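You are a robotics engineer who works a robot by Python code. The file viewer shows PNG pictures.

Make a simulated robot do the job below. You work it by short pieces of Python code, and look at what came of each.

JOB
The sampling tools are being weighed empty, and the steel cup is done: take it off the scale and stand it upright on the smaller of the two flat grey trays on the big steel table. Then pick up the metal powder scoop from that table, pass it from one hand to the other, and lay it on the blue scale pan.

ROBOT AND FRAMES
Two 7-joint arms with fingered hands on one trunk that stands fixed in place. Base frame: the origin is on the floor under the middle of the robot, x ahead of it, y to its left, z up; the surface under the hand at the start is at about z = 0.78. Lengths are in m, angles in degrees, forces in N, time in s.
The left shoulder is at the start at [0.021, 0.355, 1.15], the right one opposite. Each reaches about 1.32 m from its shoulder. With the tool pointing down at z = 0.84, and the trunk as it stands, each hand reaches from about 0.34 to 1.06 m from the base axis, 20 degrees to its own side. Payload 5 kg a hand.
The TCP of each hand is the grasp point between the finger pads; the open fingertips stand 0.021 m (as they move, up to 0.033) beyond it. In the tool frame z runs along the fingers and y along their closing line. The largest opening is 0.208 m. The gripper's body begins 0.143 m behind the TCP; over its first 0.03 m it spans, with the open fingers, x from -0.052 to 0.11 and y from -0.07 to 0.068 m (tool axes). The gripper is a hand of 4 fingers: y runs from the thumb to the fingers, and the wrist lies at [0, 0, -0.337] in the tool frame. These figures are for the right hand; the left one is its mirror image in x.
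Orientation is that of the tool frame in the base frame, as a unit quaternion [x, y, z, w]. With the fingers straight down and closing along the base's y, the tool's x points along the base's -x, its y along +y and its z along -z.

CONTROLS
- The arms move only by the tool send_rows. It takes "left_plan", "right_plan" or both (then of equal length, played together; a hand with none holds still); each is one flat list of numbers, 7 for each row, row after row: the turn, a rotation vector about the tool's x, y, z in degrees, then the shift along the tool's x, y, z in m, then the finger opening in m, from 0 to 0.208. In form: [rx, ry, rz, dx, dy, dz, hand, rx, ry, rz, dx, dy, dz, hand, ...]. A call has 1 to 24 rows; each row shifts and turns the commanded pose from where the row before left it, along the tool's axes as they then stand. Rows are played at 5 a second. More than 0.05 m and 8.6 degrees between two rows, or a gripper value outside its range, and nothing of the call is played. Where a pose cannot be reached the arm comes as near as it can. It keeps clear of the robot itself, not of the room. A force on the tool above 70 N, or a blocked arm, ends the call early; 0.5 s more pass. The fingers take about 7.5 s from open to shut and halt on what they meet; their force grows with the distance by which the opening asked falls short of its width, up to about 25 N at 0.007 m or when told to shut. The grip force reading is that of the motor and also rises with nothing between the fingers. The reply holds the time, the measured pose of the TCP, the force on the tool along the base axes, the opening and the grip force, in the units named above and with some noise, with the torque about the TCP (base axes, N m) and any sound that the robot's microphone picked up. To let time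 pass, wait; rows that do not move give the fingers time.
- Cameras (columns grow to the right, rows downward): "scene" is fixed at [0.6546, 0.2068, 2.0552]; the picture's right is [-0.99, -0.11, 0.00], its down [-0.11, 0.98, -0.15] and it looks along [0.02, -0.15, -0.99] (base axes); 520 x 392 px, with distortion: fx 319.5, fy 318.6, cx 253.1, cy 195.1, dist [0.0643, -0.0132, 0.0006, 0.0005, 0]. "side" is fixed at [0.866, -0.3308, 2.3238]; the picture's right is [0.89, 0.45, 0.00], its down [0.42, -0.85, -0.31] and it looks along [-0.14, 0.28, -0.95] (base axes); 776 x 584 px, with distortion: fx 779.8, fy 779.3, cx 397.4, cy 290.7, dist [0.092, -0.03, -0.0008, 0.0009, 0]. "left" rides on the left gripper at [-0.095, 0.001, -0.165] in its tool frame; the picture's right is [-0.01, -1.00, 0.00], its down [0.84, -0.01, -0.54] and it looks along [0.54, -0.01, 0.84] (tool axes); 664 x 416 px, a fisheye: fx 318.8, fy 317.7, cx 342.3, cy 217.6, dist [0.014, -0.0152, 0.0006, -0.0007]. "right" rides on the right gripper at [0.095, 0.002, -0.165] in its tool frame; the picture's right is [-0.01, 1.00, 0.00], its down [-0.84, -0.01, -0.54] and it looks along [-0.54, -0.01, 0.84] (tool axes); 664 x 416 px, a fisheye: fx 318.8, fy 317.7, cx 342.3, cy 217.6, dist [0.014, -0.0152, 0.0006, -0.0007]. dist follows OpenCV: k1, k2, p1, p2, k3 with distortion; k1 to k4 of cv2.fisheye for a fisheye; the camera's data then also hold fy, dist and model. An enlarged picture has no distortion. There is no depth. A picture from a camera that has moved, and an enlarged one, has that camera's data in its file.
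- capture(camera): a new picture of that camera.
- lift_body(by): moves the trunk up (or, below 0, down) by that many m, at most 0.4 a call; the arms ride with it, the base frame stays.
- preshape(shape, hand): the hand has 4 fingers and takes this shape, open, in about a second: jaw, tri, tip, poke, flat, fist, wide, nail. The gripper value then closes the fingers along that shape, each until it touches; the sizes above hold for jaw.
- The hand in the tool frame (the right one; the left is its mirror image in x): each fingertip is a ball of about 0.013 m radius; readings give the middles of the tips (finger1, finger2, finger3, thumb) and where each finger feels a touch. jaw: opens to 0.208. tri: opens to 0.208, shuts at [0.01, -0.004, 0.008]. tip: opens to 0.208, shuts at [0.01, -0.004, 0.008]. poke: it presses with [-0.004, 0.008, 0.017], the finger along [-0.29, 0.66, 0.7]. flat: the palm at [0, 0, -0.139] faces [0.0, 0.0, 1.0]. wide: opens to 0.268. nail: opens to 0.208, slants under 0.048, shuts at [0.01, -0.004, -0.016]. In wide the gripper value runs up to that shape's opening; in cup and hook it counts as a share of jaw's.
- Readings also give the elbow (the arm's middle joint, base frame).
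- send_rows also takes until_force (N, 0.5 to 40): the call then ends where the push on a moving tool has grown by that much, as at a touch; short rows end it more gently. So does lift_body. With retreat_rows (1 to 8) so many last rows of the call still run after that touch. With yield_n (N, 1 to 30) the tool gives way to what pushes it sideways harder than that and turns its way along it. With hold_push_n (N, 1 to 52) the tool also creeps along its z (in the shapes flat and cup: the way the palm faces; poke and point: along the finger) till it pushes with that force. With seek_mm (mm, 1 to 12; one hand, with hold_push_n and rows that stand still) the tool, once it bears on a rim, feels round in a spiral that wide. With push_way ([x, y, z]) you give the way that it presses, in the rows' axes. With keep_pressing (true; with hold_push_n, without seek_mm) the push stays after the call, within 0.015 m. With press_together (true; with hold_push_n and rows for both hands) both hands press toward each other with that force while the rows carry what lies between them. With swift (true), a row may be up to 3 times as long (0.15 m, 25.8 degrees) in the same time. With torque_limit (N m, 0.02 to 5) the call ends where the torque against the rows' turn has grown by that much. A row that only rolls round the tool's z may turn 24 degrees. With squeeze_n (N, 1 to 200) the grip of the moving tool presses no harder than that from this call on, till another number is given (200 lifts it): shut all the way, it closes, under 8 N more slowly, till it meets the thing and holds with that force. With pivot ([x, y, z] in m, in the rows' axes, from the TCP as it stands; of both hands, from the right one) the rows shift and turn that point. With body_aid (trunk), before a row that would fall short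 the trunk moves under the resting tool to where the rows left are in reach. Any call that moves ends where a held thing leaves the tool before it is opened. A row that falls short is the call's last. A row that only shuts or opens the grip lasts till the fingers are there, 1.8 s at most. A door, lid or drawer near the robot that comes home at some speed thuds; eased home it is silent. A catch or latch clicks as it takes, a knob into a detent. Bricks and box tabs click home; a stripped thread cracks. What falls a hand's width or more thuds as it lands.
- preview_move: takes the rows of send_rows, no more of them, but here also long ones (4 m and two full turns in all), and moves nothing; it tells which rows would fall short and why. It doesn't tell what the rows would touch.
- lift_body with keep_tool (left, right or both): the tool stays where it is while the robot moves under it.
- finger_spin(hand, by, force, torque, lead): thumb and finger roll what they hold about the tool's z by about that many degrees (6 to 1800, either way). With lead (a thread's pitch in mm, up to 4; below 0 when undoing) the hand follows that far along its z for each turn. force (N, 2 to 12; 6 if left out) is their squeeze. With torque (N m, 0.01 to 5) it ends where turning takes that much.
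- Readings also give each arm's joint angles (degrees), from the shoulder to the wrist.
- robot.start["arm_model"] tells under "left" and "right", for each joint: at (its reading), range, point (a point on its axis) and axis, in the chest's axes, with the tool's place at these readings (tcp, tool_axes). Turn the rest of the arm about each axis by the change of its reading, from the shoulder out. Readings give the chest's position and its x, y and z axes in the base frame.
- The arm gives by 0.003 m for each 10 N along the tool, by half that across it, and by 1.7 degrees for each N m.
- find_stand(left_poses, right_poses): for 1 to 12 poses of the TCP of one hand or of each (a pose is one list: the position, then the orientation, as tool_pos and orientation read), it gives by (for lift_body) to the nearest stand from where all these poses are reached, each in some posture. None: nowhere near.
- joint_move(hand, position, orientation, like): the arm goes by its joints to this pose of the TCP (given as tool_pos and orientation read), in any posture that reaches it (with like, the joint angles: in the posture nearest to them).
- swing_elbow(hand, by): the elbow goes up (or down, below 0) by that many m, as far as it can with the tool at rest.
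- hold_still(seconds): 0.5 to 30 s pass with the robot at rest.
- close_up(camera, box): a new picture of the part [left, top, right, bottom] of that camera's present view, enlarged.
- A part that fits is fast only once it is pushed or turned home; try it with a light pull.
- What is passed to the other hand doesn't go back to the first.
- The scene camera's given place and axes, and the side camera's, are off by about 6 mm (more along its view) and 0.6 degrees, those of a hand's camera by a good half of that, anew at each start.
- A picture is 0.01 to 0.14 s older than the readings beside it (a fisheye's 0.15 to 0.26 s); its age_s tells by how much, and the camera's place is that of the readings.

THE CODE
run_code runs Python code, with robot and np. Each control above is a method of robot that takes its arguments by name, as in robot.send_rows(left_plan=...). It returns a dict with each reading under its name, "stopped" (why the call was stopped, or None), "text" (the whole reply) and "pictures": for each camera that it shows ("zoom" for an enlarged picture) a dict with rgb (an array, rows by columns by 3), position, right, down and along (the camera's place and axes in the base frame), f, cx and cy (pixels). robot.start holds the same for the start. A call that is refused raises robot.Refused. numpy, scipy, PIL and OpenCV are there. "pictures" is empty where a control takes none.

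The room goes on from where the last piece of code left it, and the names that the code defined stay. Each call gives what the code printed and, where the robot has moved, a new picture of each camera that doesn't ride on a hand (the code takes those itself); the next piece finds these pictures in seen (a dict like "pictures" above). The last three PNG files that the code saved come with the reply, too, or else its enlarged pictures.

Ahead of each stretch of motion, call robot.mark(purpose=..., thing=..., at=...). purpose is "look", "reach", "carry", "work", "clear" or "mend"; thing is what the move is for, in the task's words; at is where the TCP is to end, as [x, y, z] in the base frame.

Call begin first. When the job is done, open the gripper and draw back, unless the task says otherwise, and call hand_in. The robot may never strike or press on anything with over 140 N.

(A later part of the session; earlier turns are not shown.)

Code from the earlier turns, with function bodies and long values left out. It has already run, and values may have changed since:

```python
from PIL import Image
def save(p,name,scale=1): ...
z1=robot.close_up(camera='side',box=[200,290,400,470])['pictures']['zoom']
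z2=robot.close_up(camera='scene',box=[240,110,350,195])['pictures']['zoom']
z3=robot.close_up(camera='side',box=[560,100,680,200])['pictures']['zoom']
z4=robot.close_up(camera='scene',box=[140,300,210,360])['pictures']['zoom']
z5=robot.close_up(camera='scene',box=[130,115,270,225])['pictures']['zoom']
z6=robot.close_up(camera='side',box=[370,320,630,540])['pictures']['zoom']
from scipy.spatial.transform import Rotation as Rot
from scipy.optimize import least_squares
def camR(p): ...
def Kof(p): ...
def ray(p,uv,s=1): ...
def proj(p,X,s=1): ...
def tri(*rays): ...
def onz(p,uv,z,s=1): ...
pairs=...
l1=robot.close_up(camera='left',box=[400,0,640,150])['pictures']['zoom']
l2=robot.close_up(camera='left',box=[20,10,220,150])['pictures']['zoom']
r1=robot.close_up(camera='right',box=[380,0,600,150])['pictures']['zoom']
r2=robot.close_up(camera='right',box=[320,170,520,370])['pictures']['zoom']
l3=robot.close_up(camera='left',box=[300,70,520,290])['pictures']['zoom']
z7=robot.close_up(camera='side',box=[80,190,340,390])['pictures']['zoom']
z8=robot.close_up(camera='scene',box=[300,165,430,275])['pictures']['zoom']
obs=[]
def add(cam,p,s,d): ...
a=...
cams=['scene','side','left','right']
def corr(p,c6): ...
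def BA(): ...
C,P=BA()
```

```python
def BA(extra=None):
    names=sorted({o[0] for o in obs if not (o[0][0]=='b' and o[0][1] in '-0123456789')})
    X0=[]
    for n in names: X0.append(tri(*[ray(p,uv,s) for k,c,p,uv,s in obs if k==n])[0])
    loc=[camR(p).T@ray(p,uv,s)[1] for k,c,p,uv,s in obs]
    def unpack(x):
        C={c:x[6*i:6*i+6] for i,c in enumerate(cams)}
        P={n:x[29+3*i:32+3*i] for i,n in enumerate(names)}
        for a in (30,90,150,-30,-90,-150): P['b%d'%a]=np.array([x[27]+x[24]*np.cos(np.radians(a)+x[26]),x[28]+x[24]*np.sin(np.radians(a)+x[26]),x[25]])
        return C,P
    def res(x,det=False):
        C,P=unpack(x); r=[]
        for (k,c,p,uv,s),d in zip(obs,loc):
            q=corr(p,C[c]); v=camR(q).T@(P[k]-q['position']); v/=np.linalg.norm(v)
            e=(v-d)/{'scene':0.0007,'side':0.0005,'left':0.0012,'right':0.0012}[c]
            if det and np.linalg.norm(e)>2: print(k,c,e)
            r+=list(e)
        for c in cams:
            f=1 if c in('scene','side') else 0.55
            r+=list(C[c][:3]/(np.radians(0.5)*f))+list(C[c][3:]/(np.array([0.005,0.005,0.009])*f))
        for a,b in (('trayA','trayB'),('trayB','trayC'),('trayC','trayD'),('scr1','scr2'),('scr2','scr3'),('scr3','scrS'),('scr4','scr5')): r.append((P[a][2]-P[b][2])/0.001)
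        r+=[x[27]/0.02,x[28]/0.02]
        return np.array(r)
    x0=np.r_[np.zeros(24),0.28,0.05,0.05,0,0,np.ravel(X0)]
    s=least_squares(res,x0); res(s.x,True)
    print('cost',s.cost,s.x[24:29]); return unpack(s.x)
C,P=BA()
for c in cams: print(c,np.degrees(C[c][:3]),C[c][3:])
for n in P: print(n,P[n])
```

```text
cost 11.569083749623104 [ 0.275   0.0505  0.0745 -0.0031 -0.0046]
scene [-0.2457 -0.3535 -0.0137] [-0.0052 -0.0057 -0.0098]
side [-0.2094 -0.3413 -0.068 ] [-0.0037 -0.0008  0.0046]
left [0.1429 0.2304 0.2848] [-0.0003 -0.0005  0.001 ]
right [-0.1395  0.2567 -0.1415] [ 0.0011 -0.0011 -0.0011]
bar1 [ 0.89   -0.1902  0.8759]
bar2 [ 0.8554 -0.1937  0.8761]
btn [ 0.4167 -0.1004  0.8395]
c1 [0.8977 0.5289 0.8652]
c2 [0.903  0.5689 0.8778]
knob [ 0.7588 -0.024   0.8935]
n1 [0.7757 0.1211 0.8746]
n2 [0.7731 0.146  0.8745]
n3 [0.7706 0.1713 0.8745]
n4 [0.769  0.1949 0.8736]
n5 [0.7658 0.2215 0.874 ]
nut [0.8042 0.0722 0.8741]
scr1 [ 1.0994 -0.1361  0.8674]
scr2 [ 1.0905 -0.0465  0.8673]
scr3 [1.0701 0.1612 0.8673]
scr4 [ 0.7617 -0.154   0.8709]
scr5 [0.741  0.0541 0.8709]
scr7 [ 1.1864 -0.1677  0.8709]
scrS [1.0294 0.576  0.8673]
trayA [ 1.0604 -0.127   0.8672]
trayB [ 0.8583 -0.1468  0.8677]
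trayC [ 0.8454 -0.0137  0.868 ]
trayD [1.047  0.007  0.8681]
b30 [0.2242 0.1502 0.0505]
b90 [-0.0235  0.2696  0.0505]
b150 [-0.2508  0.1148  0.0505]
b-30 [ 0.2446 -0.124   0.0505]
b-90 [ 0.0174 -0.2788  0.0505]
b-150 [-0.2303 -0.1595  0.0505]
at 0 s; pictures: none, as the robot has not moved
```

```python
from PIL import ImageDraw
def cc(p,c): return corr(p,C[c])
def fitcircle(data,x0):
    def res(x):
        r=[]
        for p,s,pts in data:
            for uv in pts:
                X=onz(p,uv,x[2],s); r.append(np.hypot(X[0]-x[0],X[1]-x[1])-x[3])
        return r
    s=least_squares(res,x0); return s.x,np.abs(s.fun).max()
rim,e=fitcircle([(cc(z1,'side'),1,[(303,252),(424,252),(363,193),(363,311)]),(cc(z2,'scene'),1,[(222,174),(307,174),(264,133),(264,215)]),(cc(r1,'right'),1.5,[(300,670),(477,606),(415,543),(362,733)])],[.55,-.145,.93,.03]);print(rim,e)
pan,e=fitcircle([(cc(z1,'side'),1,[(269,273),(486,273),(377,167),(377,379)]),(cc(z2,'scene'),1,[(182,194),(332,194),(257,121),(257,267)]),(cc(r1,'right'),1.5,[(186,660),(366,460),(282,769),(468,545)])],[.55,-.145,.88,.06]);print(pan,e)
def circ(c,n=60):
    t=np.linspace(0,2*np.pi,n); return np.stack([c[0]+c[3]*np.cos(t),c[1]+c[3]*np.sin(t),np.full(n,c[2])],1)
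def overlay(p,s,curves,name=None,cols=('red','lime','yellow','cyan','magenta','orange')):
    im=Image.fromarray(p['rgb']); im=im.resize((int(im.width*s),int(im.height*s)),Image.LANCZOS); d=ImageDraw.Draw(im)
    for i,c in enumerate(curves):
        for u,v in proj(p,c,s): d.ellipse([u-1.2,v-1.2,u+1.2,v+1.2],fill=cols[i%len(cols)])
    if name: im.save(name)
    return im
r3=robot.close_up(camera='right',box=[435,20,540,125])['pictures']['zoom']
z9=robot.close_up(camera='side',box=[250,335,345,415])['pictures']['zoom']
z10=robot.close_up(camera='scene',box=[270,130,320,172])['pictures']['zoom']
base=[rim[0],rim[1],pan[2],rim[3]*0.85]
overlay(cc(r3,'right'),1.5,[circ(rim),circ(pan),circ(base)],'o1.png')
overlay(cc(z9,'side'),1.3,[circ(rim),circ(pan),circ(base)],'o2.png')
overlay(cc(z10,'scene'),1.8,[circ(rim),circ(pan),circ(base)],'o3.png')
```

```text
[ 0.5516 -0.1512  0.9332  0.0336] 0.0004666001210584733
[ 0.5514 -0.1509  0.8773  0.0623] 0.0012815933983193126
at 0 s; pictures: o1.png, o2.png, o3.png
```

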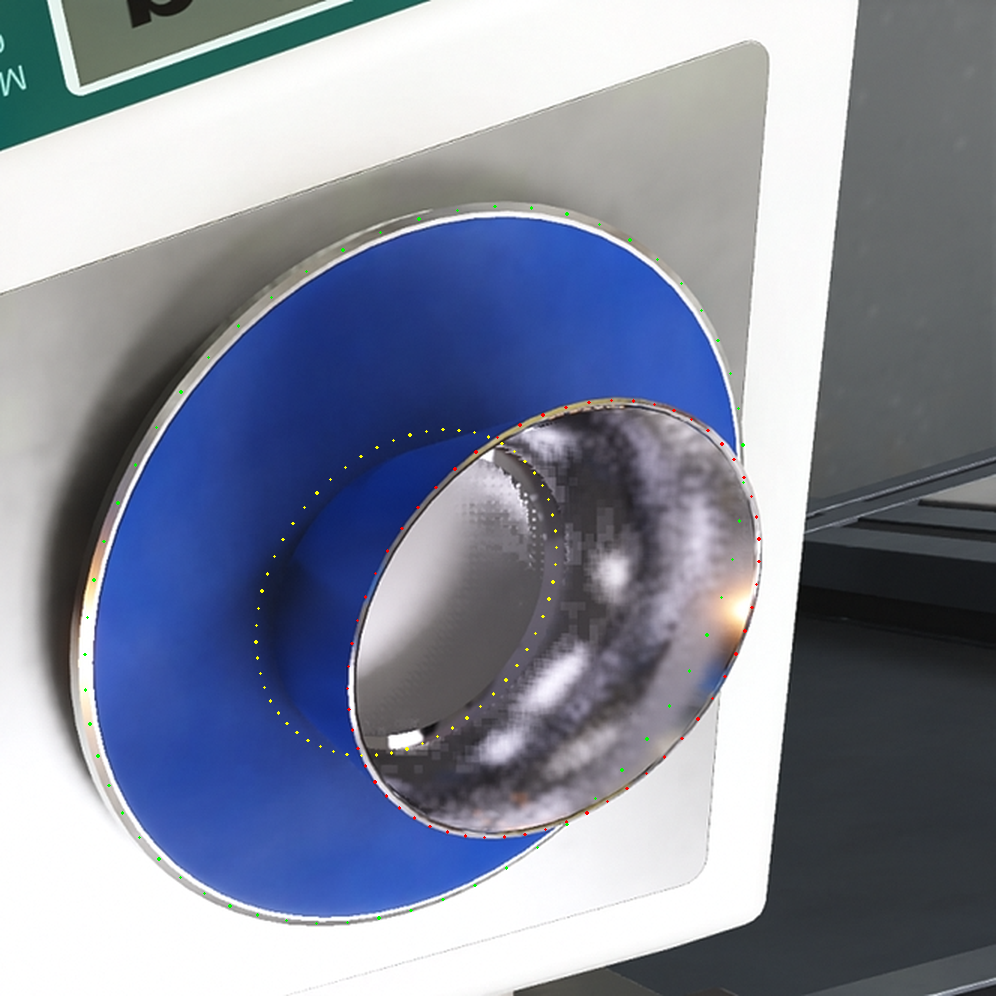

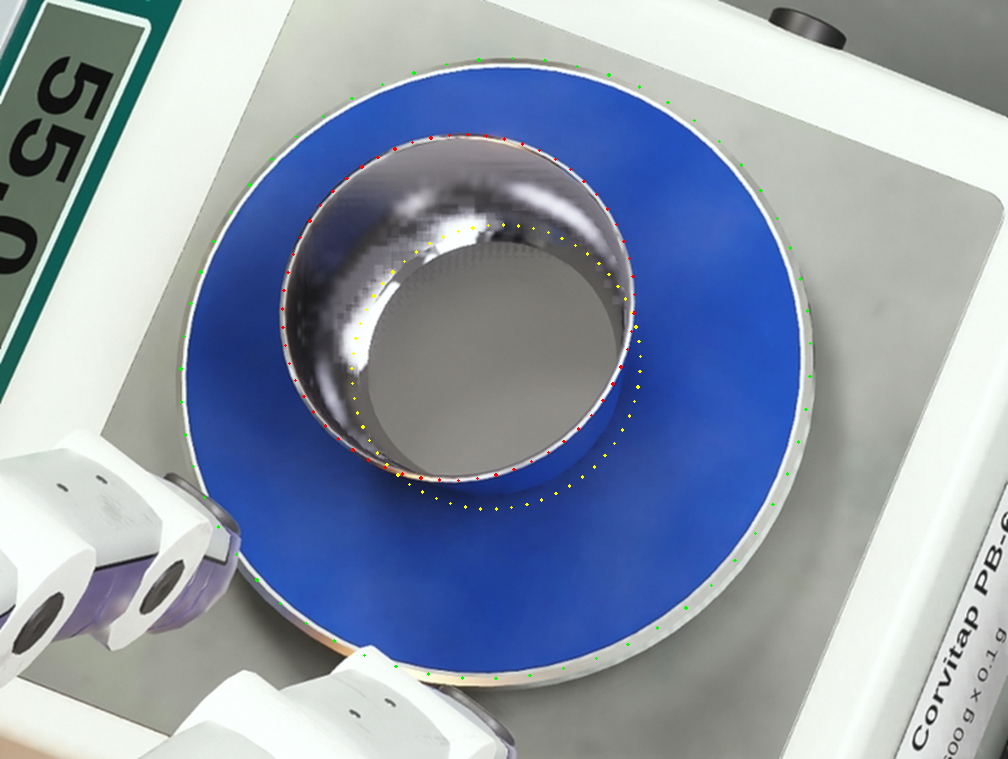

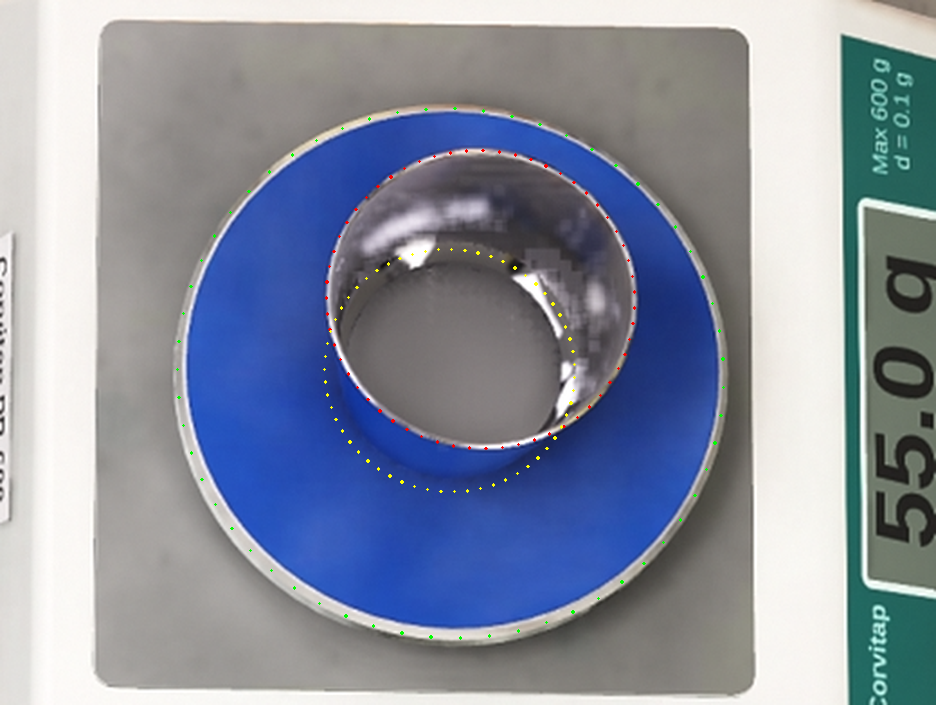

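```python
l4=robot.close_up(camera='left',box=[70,30,135,135])['pictures']['zoom']
z11=robot.close_up(camera='side',box=[578,122,660,186])['pictures']['zoom']
z12=robot.close_up(camera='scene',box=[148,313,196,349])['pictures']['zoom']
def enh(p,name,s,g=3):
    a=np.asarray(p['rgb']).astype(float)/255
    im=Image.fromarray((255*a**g).astype(np.uint8)); im=im.resize((int(im.width*s),int(im.height*s)),Image.LANCZOS); im.save(name)
enh(l4,'l4.png',1.5,2);enh(z11,'z11.png',1.5,2);enh(z12,'z12.png',2,2)
```

```text
at 0 s; pictures: l4.png, z11.png, z12.png
```

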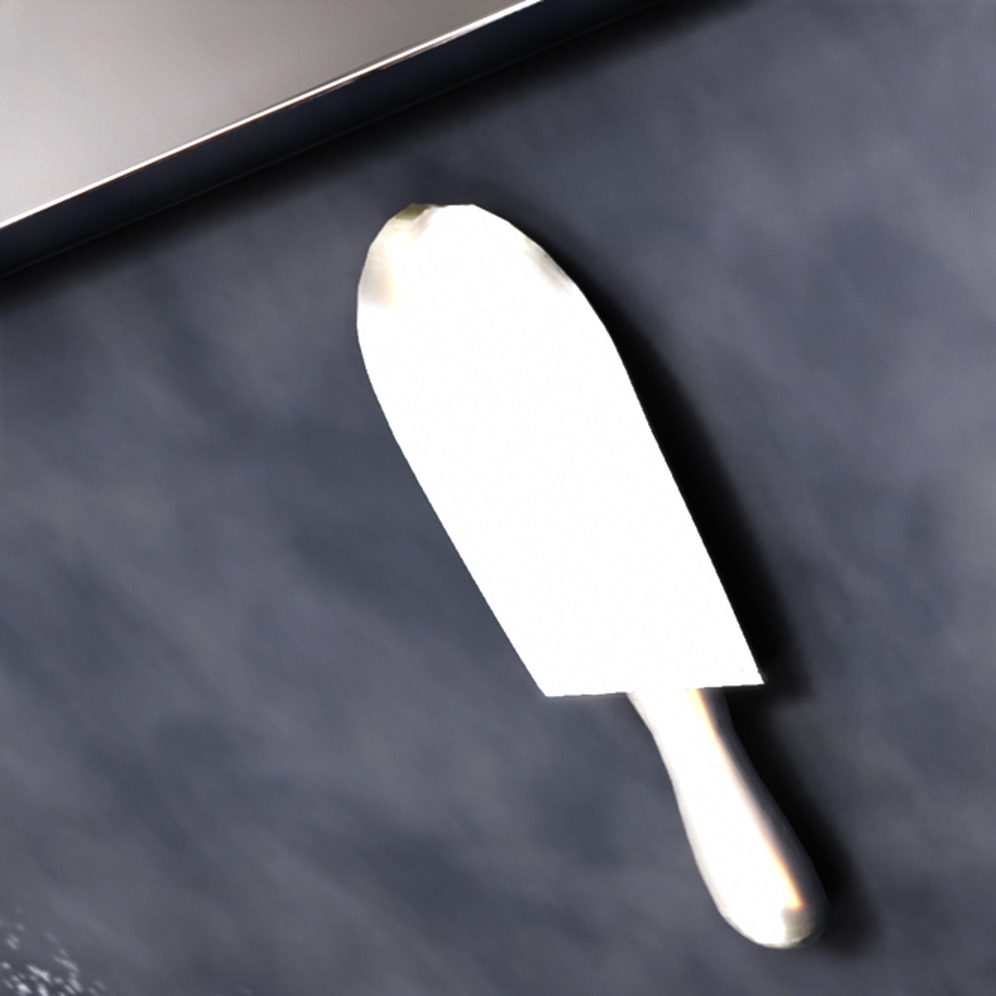

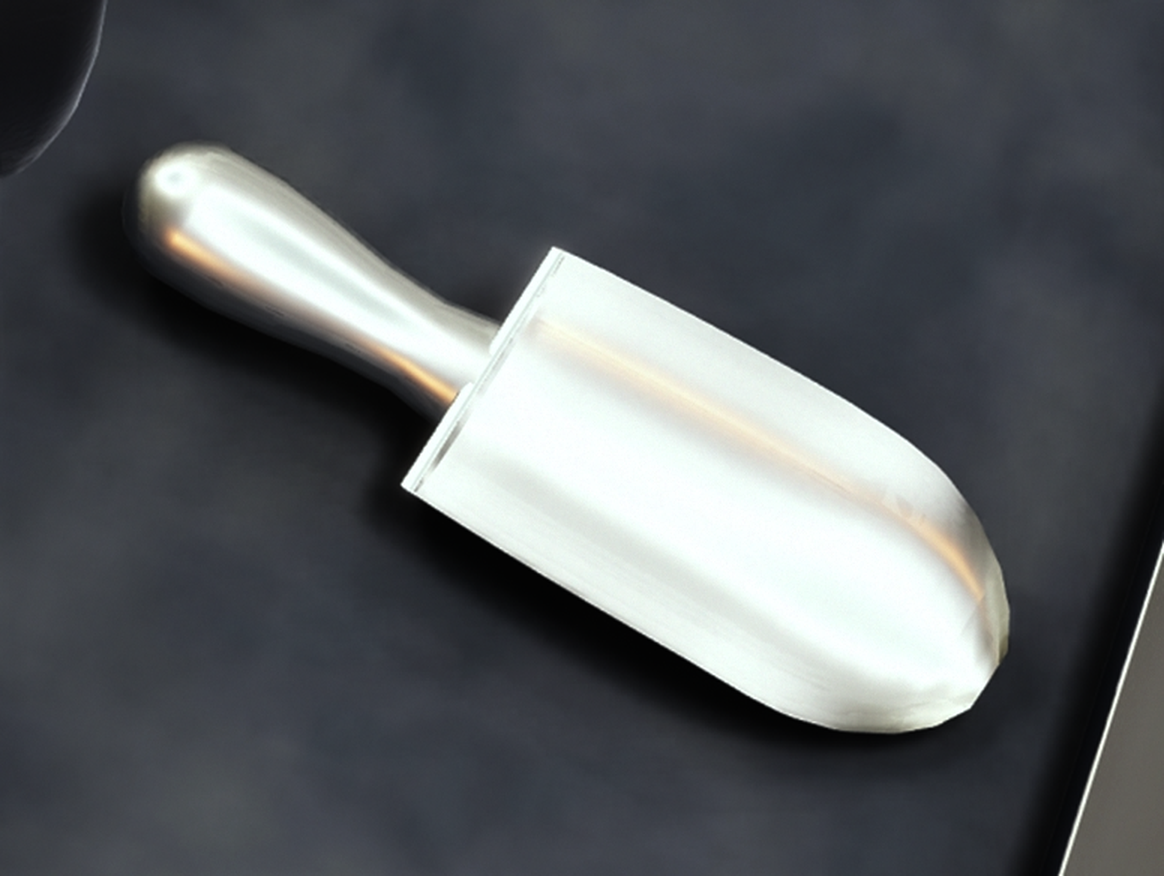

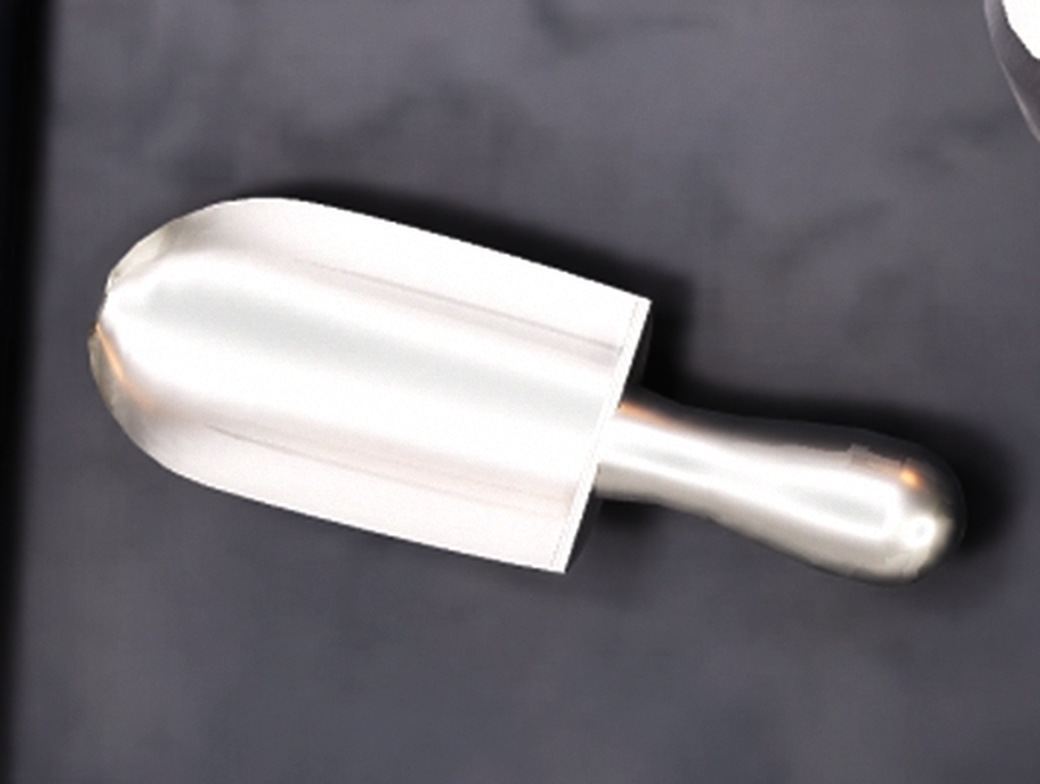

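```python
L4,Z11,Z12=cc(l4,'left'),cc(z11,'side'),cc(z12,'scene')
S={}
for k,(a,b,c) in {'c1':((764,683),(402,485),(651,300)),'c2':((546,696),(554,247),(565,573)),'ball':((772,897),(196,212),(890,511)),'tip':((425,205),(1003,660),(103,305)),'neck':((700,750),(420,343),(685,458))}.items():
    S[k],e=tri(ray(L4,a,1.5),ray(Z11,b,1.5),ray(Z12,c,2)); print(k,S[k],e)
def plane(p,a,b,s):
    o,d1=ray(p,a,s);_,d2=ray(p,b,s);n=np.cross(d1,d2);return o,n/np.linalg.norm(n)
def hit(r,pl):
    o,d=r;q,n=pl;return o+d*((q-o)@n)/(d@n)
e1=plane(L4,(764,683),(630,380),1.5); e2=plane(L4,(546,696),(395,435),1.5)
print('edge1',hit(ray(Z11,(760,703),1.5),e1),hit(ray(Z12,(330,207),2),e1))
print('edge2',hit(ray(Z11,(850,403),1.5),e2),hit(ray(Z12,(230,493),2),e2))
print('ball r',72/1.5/z11['f']*np.dot(S['ball']-Z11['position'],Z11['along']),73/2/z12['f']*np.dot(S['ball']-Z12['position'],Z12['along']))
print('neck r',47/2/z12['f']*np.dot(S['ball']-Z12['position'],Z12['along']))
# table height: foot of rail, foot of tray corner
a=onz(L4,(0,228),0.8673,1.5);b=onz(L4,(535,3),0.8673,1.5);n=np.cross(b-a,[0,0,1]);print(a,b,hit(ray(L4,(0,276),1.5),(a,n)),hit(ray(L4,(300,145),1.5),(a,n)))
R2=cc(r2,'right');print(tri(ray(R2,(708,340),1.5),(P['trayB'],np.array([0,0,1.]))))
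L1=cc(l1,'left')
```

```text
c1 [0.8978 0.5297 0.8638] [0.0001, 0.0002, 0.0002]
c2 [0.9028 0.5691 0.8774] [0.0002, 0.0001, 0.0003]
ball [0.8534 0.5569 0.8664] [0.0007, 0.0009, 0.0003]
tip [0.9881 0.5418 0.8637] [0.0003, 0.0016, 0.0015]
neck [0.889  0.5533 0.8642] [0.0017, 0.0023, 0.0006]
edge1 [0.9595 0.5214 0.8617] [0.9523 0.5216 0.863 ]
edge2 [0.9522 0.5638 0.8786] [0.9576 0.5626 0.8793]
ball r 0.010925149373490118 0.011868550932658633
neck r 0.007641395805958297
[0.9979 0.6262 0.8673] [1.0105 0.4948 0.8673] [0.9956 0.6501 0.8516] [1.0035 0.5678 0.8537]
(array([ 0.8582, -0.1467,  0.8515]), [0.0002, 0.0002])
at 0 s; pictures: none, as the robot has not moved
```

```python
from scipy.spatial.transform import Slerp
from scipy.interpolate import CubicSpline
st=robot.start
RD=Rot.from_quat([0,1,0,0])
def ori(yaw,tilt=0,roll=0):
    # tilt>0: wrist leans toward tool +x
    return Rot.from_euler('z',yaw,degrees=True)*RD*Rot.from_euler('y',-tilt,degrees=True)*Rot.from_euler('x',roll,degrees=True)
def pose(h,s=None):
    s=s or st; return np.array(s[h+'_tool_pos'],float),Rot.from_quat(s[h+'_orientation'])
def bez(ctrl,n,ease=True):
    ctrl=np.array(ctrl,float); t=np.linspace(0,1,400); pts=np.repeat(ctrl[None],400,0)
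    while pts.shape[1]>1: pts=pts[:,:-1]*(1-t)[:,None,None]+pts[:,1:]*t[:,None,None]
    pts=pts[:,0]; L=np.r_[0,np.cumsum(np.linalg.norm(np.diff(pts,axis=0),axis=1))]
    u=np.arange(1,n+1)/n
    if ease: u=0.35*u+0.65*(3*u**2-2*u**3)
    if L[-1]<1e-9: return np.repeat(ctrl[:1],n,0),u
    return np.stack([np.interp(u*L[-1],L,pts[:,i]) for i in range(3)],1),u
def path(p0,R0,via,R1,n,r0=0,r1=1,ease=True):
    pts,u=bez([p0]+list(via),n,ease); sl=Slerp([0,1],Rot.concatenate([R0,R1]))
    return [(p,sl(np.clip((a-r0)/(r1-r0),0,1))) for p,a in zip(pts,u)]
def rows(p0,R0,poses,g,check=True):
    out=[];g=np.broadcast_to(g,(len(poses),))
    for (p,R),gi in zip(poses,g):
        r=np.degrees((R0.inv()*R).as_rotvec());d=R0.inv().apply(p-p0)
        if check: assert np.linalg.norm(r)<8.6 and np.linalg.norm(d)<0.05,(r,d)
        out+=[float(x) for x in (*r,*d,gi)];p0,R0=p,R
    return out
def show(s,hs=('left','right')):
    print('t',s['time_s'],'stopped',s['stopped'])
    for h in hs:
        print(h,{k[len(h)+1:]:v for k,v in s.items() if k.startswith(h+'_')})
    for k in s:
        if not k.startswith(('left','right','chest a','trunk')) and k not in('text','pictures','stopped','time_s','arm_model'): print(k,s[k])
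AM=robot.start['arm_model']
def fk(h,q,chest=np.array([0.0014,0,1.1503]),pts=False):
    m=AM[h];R=np.eye(3);t=np.zeros(3);J=[]
    for a,p,qi,q0 in zip(m['axis'],m['point'],q,m['at']):
        a=np.array(a)/np.linalg.norm(a);p=np.array(p);J.append(R@p+t+chest)
        Ri=Rot.from_rotvec(a*np.radians(qi-q0)).as_matrix(); t=R@(p-Ri@p)+t; R=R@Ri
    P_=R@np.array(m['tcp'])+t+chest; Rt=Rot.from_matrix(R@np.array(m['tool_axes']).T)
    return (P_,Rt,np.array(J)) if pts else (P_,Rt)
def ik(h,p,R,q0):
    lo,hi=np.array(AM[h]['range']).T; q0=np.clip(q0,lo+.01,hi-.01)
    def res(q):
        a,b=fk(h,q); return np.r_[(a-p)*1000,np.degrees((b.inv()*R).as_rotvec())*3,(q-q0)*0.03]
    s=least_squares(res,q0,bounds=(lo,hi)); return s.x,np.linalg.norm(s.fun[:3]),np.linalg.norm(s.fun[3:6])/3
print(ori(0,30).as_matrix())
p0,R0=pose('right')
cup=np.array([0.5516,-0.1511]); tray=np.mean([P['tray'+k] for k in 'ABCD'],0);print(tray)
pp=[(np.r_[cup,1.0],ori(0)),(np.r_[cup,0.92],ori(0)),(np.r_[cup,1.0],ori(0)),(np.r_[tray[:2],1.0],ori(15)),(np.r_[tray[:2],0.91],ori(15))]
print(robot.preview_move(right_plan=rows(p0,R0,pp,0.08,False))['text'])
q=np.array(st['right_joint angles'])
for p,R in pp:
    q,a,b=ik('right',p,R,q);print(q,a,b)
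```

```text
[[-0.866  0.     0.5  ]
 [ 0.     1.     0.   ]
 [-0.5    0.    -0.866]]
[ 0.9528 -0.0701  0.8677]
right hand would fall short: row 4, 5 (row 4: the arm is stretched; short by 0.01 m and 0.0 degrees; another posture of the arm reaches the last pose; with body_aid the robot looks for a place from which the rows are in reach)
right fingertips at the last pose, as now bent (base frame): [[0.896, 0.034, 0.901], [0.952, 0.049, 0.901], [1.012, -0.175, 0.901], [0.956, -0.191, 0.902]]
[  96.6232   32.4006  -75.051   113.8413  102.9387 -104.455    -6.1711] 0.0027412538057229817 0.0014534996756712423
[  91.4748   33.5665  -78.6622  116.7532   96.6488 -100.2709   -6.0889] 0.0012222436532657343 0.0009200557576178177
[  96.6552   32.4079  -75.0886  113.8429  102.9527 -104.4252   -6.1762] 0.0012033688299698051 0.0008453270686940039
[101.1469 -12.0326 -86.7799   9.7463  90.9071 -99.6714 -82.8248] 1.895732763140955 1.2209206309323275
[ 95.5436  -7.8365 -87.6282  18.9722  90.2716 -95.7283 -78.0598] 0.016209532795829578 0.010908176426360156
at 0 s; pictures: scene, side
```

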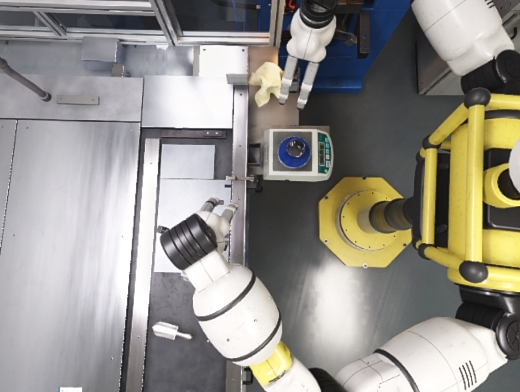

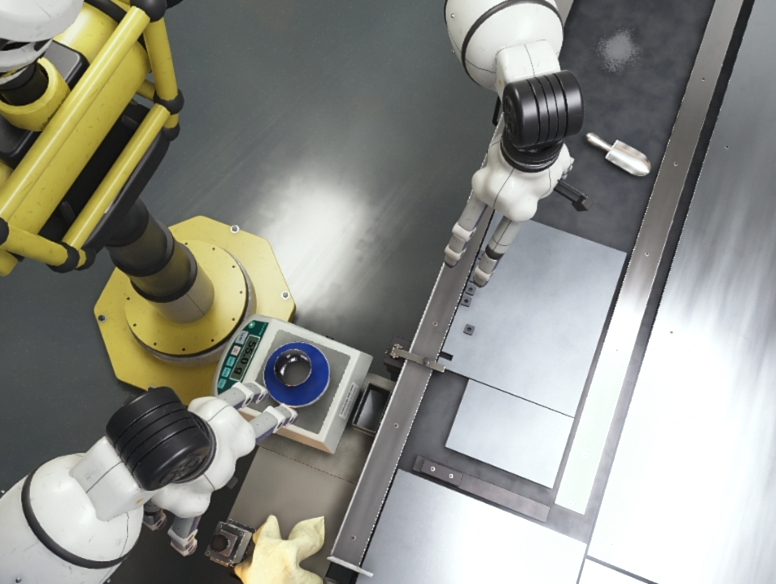

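```python
p0,R0=pose('right')
Rc=ori(-10)
robot.mark(purpose='reach',thing='steel cup',at=[cup[0],cup[1],0.922])
ps=path(p0,R0,[np.r_[cup[0]+0.003,cup[1]-0.03,1.11],np.r_[cup,1.08],np.r_[cup,0.985]],Rc,18)
st=robot.send_rows(right_plan=rows(p0,R0,ps,np.maximum(0.088,np.linspace(0.195,0.08,18))))
show(st,['right']); cmdR=ps[-1]
pr2=robot.capture(camera='right')['pictures']['right']
tips=pose('right')[1].apply(st['right_fingertips'])+pose('right')[0]
overlay(cc(pr2,'right'),2,[circ(rim),circ(pan),tips],'o1.png')
```

```text
t 4.1 stopped None
right {'tool_pos': [0.5513, -0.1522, 0.9842], 'orientation': [0.089, 0.996, 0.0, -0.001], 'force': [-0.1, 0.0, -0.2], 'moment': [-0.01, 0.0, 0.02], 'grip_width': 0.0843, 'finger_force': 0.0, 'shape': 'jaw', 'fingertips': [[0.028, 0.0535, 0.0082], [-0.0283, 0.0543, 0.007], [-0.0288, -0.0548, 0.0081], [0.0296, -0.0541, 0.0081]], 'joint angles': [108.6, 34.0, -90.8, 114.4, 107.9, -92.4, 0.9], 'elbow': [0.441, -0.6085, 1.2907]}
chest position [0.0014, -0.0001, 1.1504]
at 4 s; pictures: scene, side, o1.png
```

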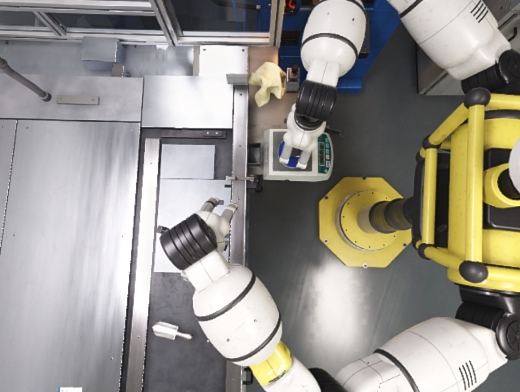

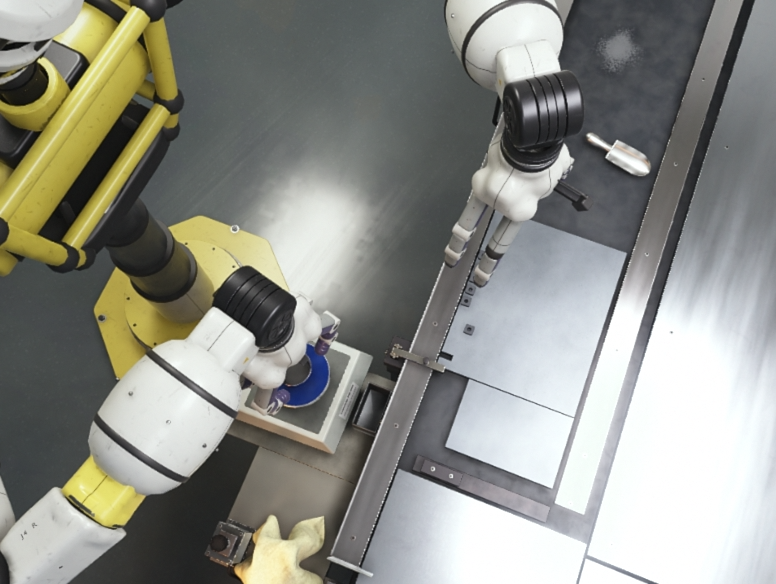

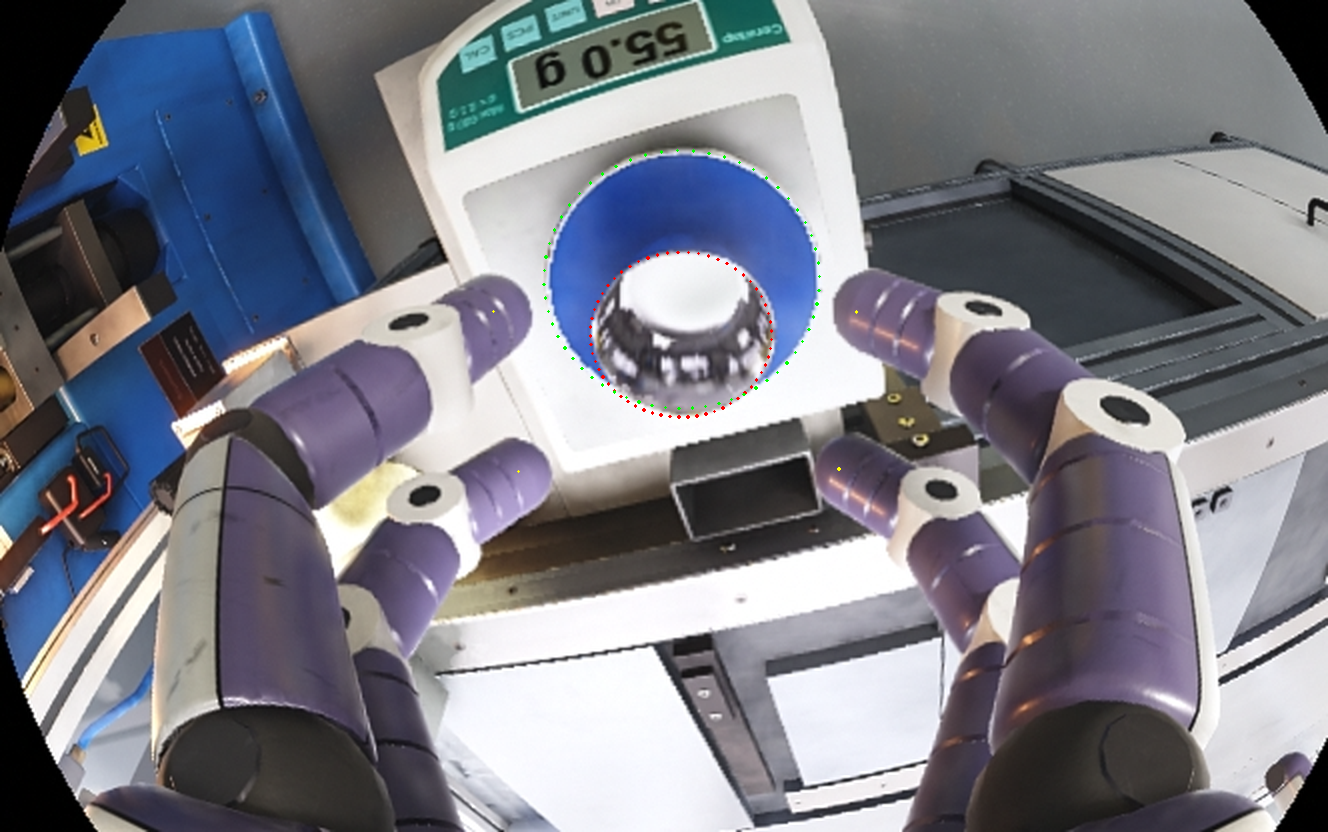

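```python
res_=robot.close_up(camera='right',box=[210,100,470,280]); r4=res_['pictures']['zoom']; print(res_['text'])
def ballcurve(p,c,r,n=40):
    d=c-p['position'];D=np.linalg.norm(d);d=d/D;a=np.cross(d,[0.3,0.5,0.8]);a/=np.linalg.norm(a);b=np.cross(d,a);t=np.linspace(0,2*np.pi,n)
    rr=r*D/np.sqrt(D*D-r*r)
    return c+rr*(np.outer(np.cos(t),a)+np.outer(np.sin(t),b))
R4=cc(r4,'right')
overlay(R4,1.6,[circ(rim),circ(pan),np.vstack([ballcurve(R4,t,0.013) for t in tips])],'o1.png')
```

```text
2.30 times; it has an f, cx and cy of its own
at 4 s; pictures: o1.png
```

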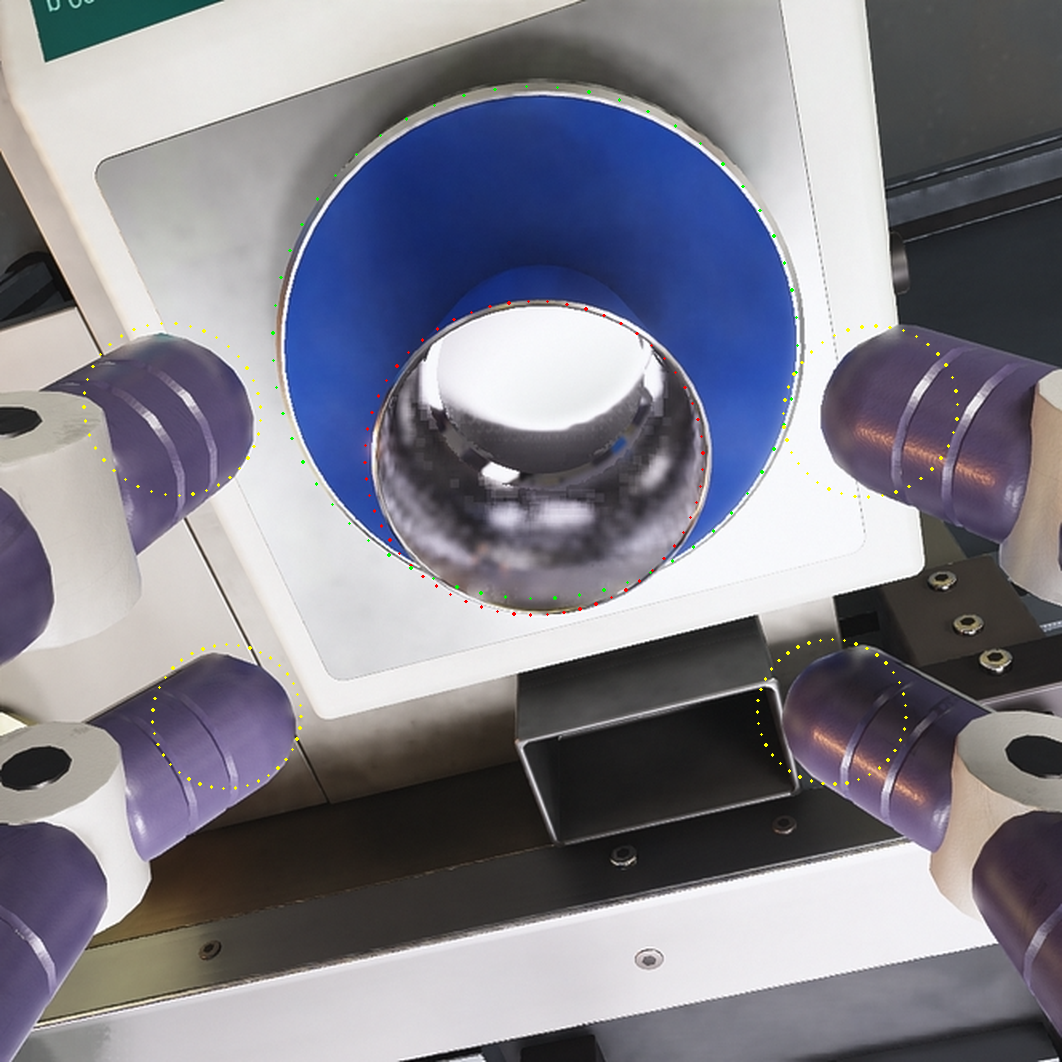

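```python
p0,R0=cmdR
ps=path(p0,R0,[np.r_[cup,0.920]],Rc,7)
st=robot.send_rows(right_plan=rows(p0,R0,ps,[0.084,0.084,0.084,0.08,0.076,0.07,0.064])+[0,0,0,0,0,0,0.0]*2,squeeze_n=10)
cmdR=ps[-1]; print(st['text'])
pr3=robot.capture(camera='right')['pictures']['right']
tips=pose('right')[1].apply(st['right_fingertips'])+pose('right')[0]
q_=cc(pr3,'right')
overlay(q_,2,[circ(rim),circ(pan),np.vstack([ballcurve(q_,t,0.013) for t in tips])],'o1.png')
```

```text
time_s: 7.7
left_tool_pos: [0.7875, 0.2196, 1.104]
left_orientation: [0.088, 0.996, 0.0, 0.0]
left_force: [0.1, 0.9, 0.6]
left_mean force: [0.15, 0.13, 0.13]
left_moment: [0.02, 0.0, 0.0]
left_grip_width: 0.2076
left_finger_force: 0.1
left_shape: jaw
left_fingertips: [[-0.0288, 0.1171, 0.0073], [0.0288, 0.1175, 0.0081], [0.0291, -0.1175, 0.0081], [-0.0291, -0.1168, 0.0077]]
left_joint angles: [107.8, 25.6, -84.9, 73.3, -77.9, 106.6, -49.9]
left_elbow: [0.4734, 0.5386, 1.2987]
right_tool_pos: [0.5525, -0.1514, 0.9178]
right_orientation: [0.089, 0.996, 0.001, -0.001]
right_force: [-0.6, -0.2, 0.3]
right_mean force: [-0.13, -0.12, 0.26]
right_moment: [0.01, 0.0, -0.03]
right_grip_width: 0.0338
right_finger_force: 9.5
right_shape: jaw
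right_fingertips: [[0.0298, 0.0286, 0.0082], [-0.0295, 0.0263, 0.0062], [-0.0288, -0.0277, 0.0081], [0.0295, -0.0292, 0.0088]]
right_touch: [[0.0225, 0.0192, 0.0068], [-0.0205, 0.0198, 0.0056], [-0.0228, -0.0204, 0.0059], [0.0244, -0.0216, 0.0053]]
right_joint angles: [104.7, 34.4, -93.8, 116.6, 102.7, -88.6, 1.9]
right_elbow: [0.4492, -0.611, 1.2597]
right joints allow a turn about the tool's z of: [200.0, -170.0]
trunk travel left (down, up): [-0.528, 0.093]
chest position: [0.0015, -0.0001, 1.1505]
chest axes: [[1.0, 0.0, -0.0027], [0.0, 1.0, 0.0], [0.0027, 0.0, 1.0]]
at 8 s; pictures: scene, side, o1.png
```

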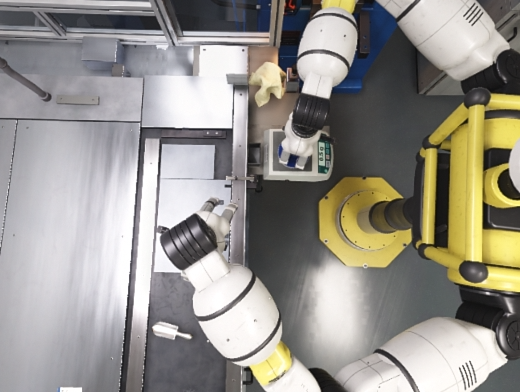

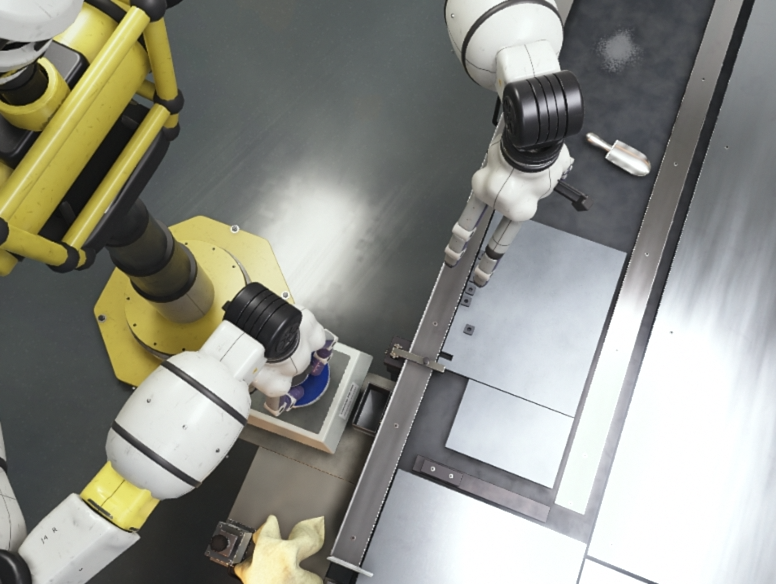

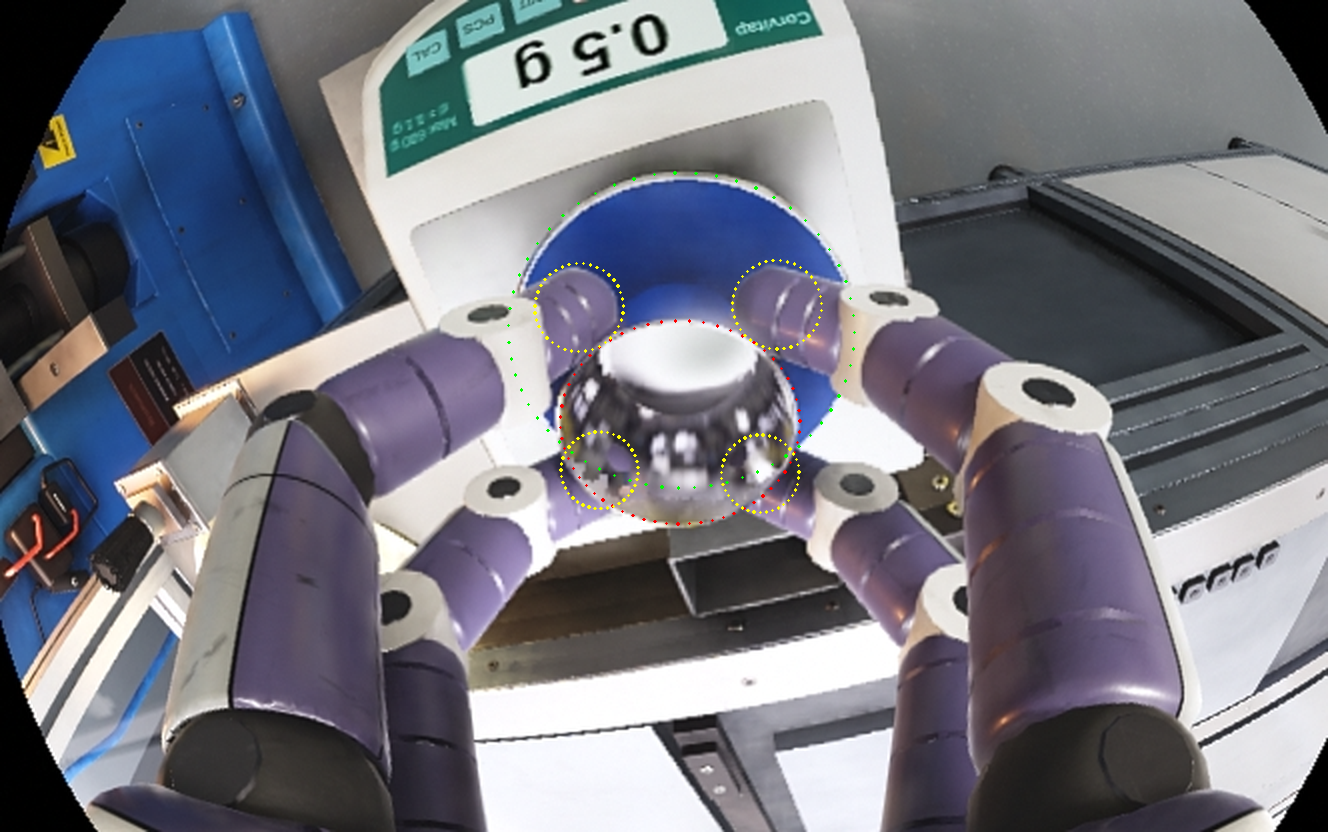

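```python
p0,R0=pose('right')
goal=np.array([0.922,-0.073])
ps=path(p0,R0,[p0+[0,0,0.10],p0+[0.0,0,0.09],np.r_[goal-[0.02,0],0.99],np.r_[goal,0.99],np.r_[goal,0.920]],Rc,20)
plan=rows(p0,R0,ps,0.0)
pv=robot.preview_move(right_plan=plan); print(pv['text'])
print(np.array([p for p,R in ps]))
if 'fall short' not in pv['text']:
    robot.mark(purpose='carry',thing='steel cup',at=[goal[0],goal[1],0.908])
    st=robot.send_rows(right_plan=plan); show(st,['right'])
    pr4=robot.capture(camera='right')['pictures']['right']
    def edge(pts,n=15):
        pts=np.array(pts);return np.vstack([np.linspace(a,b,n) for a,b in zip(pts,np.roll(pts,-1,0))])
    overlay(cc(pr4,'right'),2,[edge([P['tray'+k] for k in 'ABCD']),np.array([P[k] for k in P])],'o1.png')
```

```text
every row is in reach
right fingertips at the last pose, as now bent (base frame): [[0.898, -0.04, 0.915], [0.955, -0.051, 0.916], [0.946, -0.104, 0.915], [0.887, -0.097, 0.915]]
[[ 0.5525 -0.1514  0.9281]
 [ 0.5531 -0.1513  0.9425]
 [ 0.5563 -0.1506  0.9603]
 [ 0.5677 -0.148   0.9776]
 [ 0.5885 -0.1434  0.9883]
 [ 0.6135 -0.1379  0.9937]
 [ 0.6408 -0.1319  0.9962]
 [ 0.6695 -0.1256  0.9971]
 [ 0.6991 -0.1191  0.9968]
 [ 0.7291 -0.1126  0.9956]
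 [ 0.7591 -0.1061  0.9936]
 [ 0.7887 -0.0998  0.991 ]
 [ 0.8172 -0.0938  0.9877]
 [ 0.8444 -0.0881  0.9834]
 [ 0.8695 -0.0829  0.9779]
 [ 0.8917 -0.0785  0.9704]
 [ 0.9095 -0.0751  0.9594]
 [ 0.9192 -0.0734  0.9445]
 [ 0.9217 -0.073   0.9303]
 [ 0.922  -0.073   0.92  ]]
t 12.1 stopped None
right {'tool_pos': [0.921, -0.0721, 0.923], 'orientation': [0.089, 0.996, -0.003, 0.002], 'force': [0.7, -1.1, 0.3], 'moment': [-0.01, -0.02, 0.02], 'grip_width': 0.0208, 'finger_force': 6.9, 'shape': 'jaw', 'fingertips': [[0.0293, 0.0124, 0.0041], [-0.029, 0.0126, 0.004], [-0.029, -0.0131, 0.0046], [0.03, -0.0191, 0.0054]], 'touch': [[0.0197, 0.0325, -0.0216], [-0.0247, 0.0087, -0.0045], [-0.0296, -0.0322, -0.0275], [0.0222, -0.0149, -0.0057]], 'joint angles': [98.6, 0.8, -94.8, 38.4, 98.4, -93.7, -42.5], 'elbow': [0.5258, -0.3264, 1.2243]}
chest position [0.0014, -0.0001, 1.1505]
at 12 s; pictures: scene, side, o1.png
```

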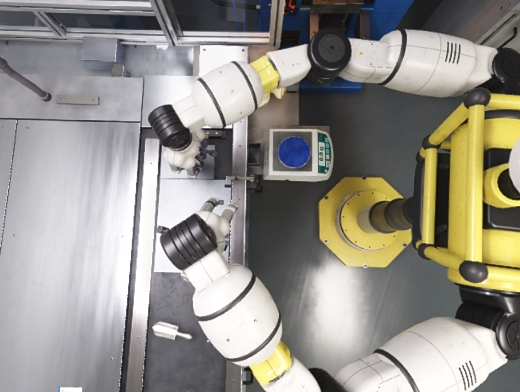

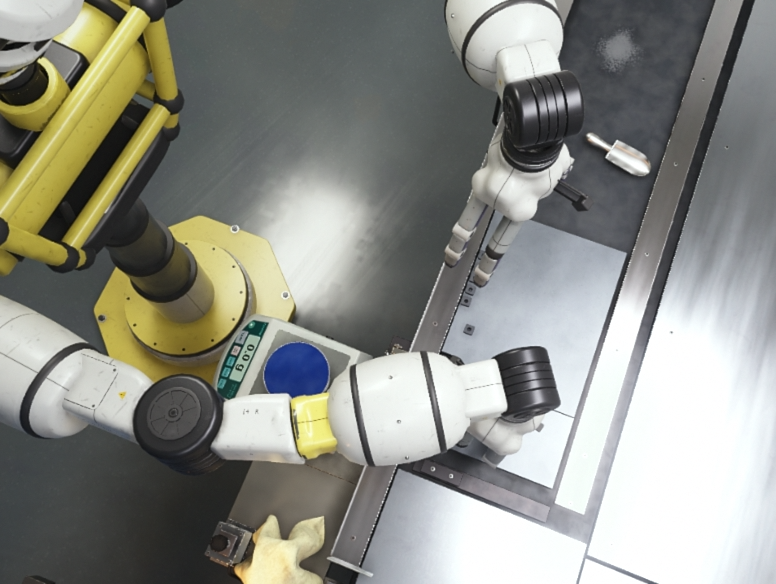

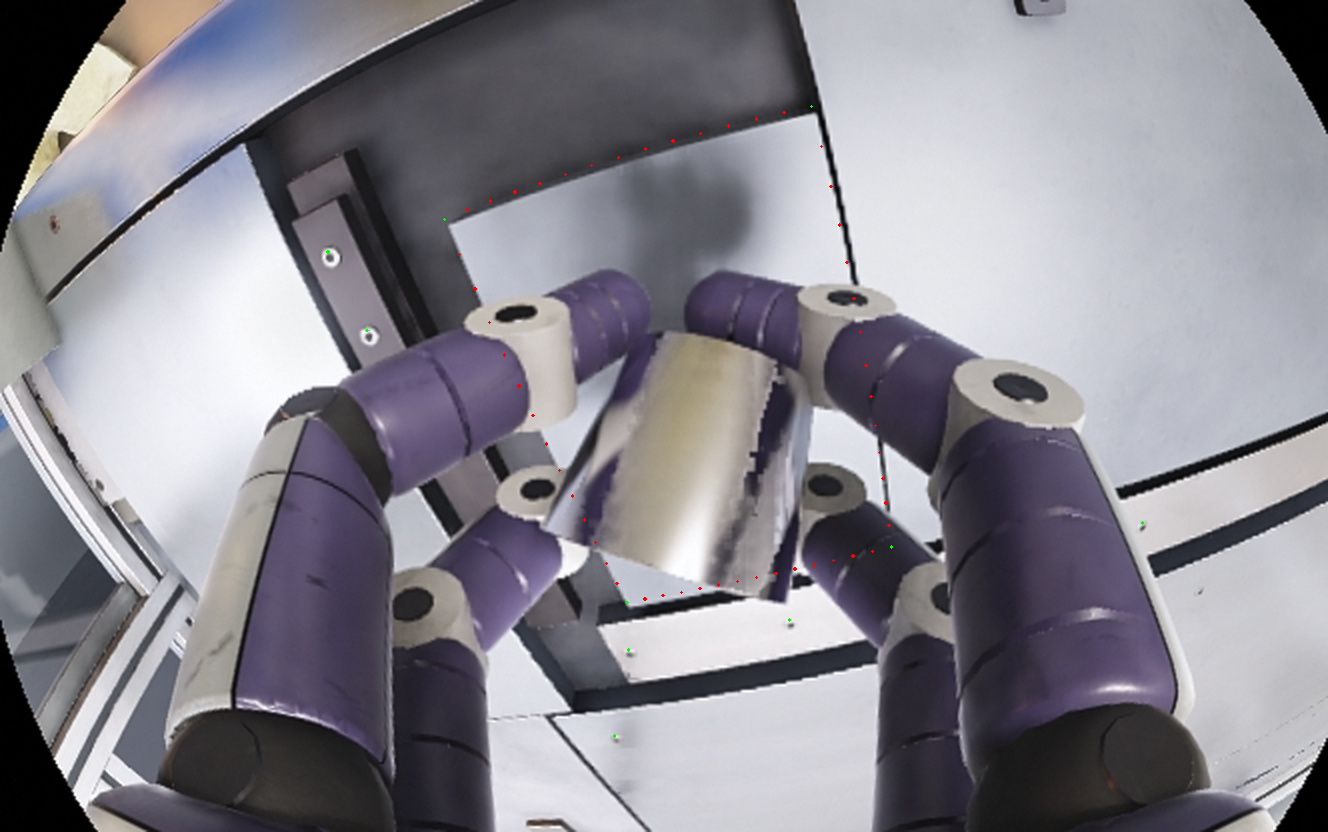

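```python
r5=robot.close_up(camera='right',box=[230,120,450,320])['pictures']['zoom']
cl=robot.capture(camera='left'); pl2=cl['pictures']['left']; print(cl['text'])
u=proj(pl2,pose('right')[0]+[0,0,0.02])[0]; print(u)
l5=robot.close_up(camera='left',box=[int(u[0]-55),0,int(u[0]+55),int(max(u[1],0)+55)])['pictures']['zoom']
save(r5,'r5.png',1.6); save(l5,'l5.png',1.6)
z13=robot.close_up(camera='scene',box=[165,135,220,177])['pictures']['zoom']; save(z13,'z13.png',2)
```

```text
taken
[579.1217   0.1999]
at 12 s; pictures: r5.png, l5.png, z13.png
```

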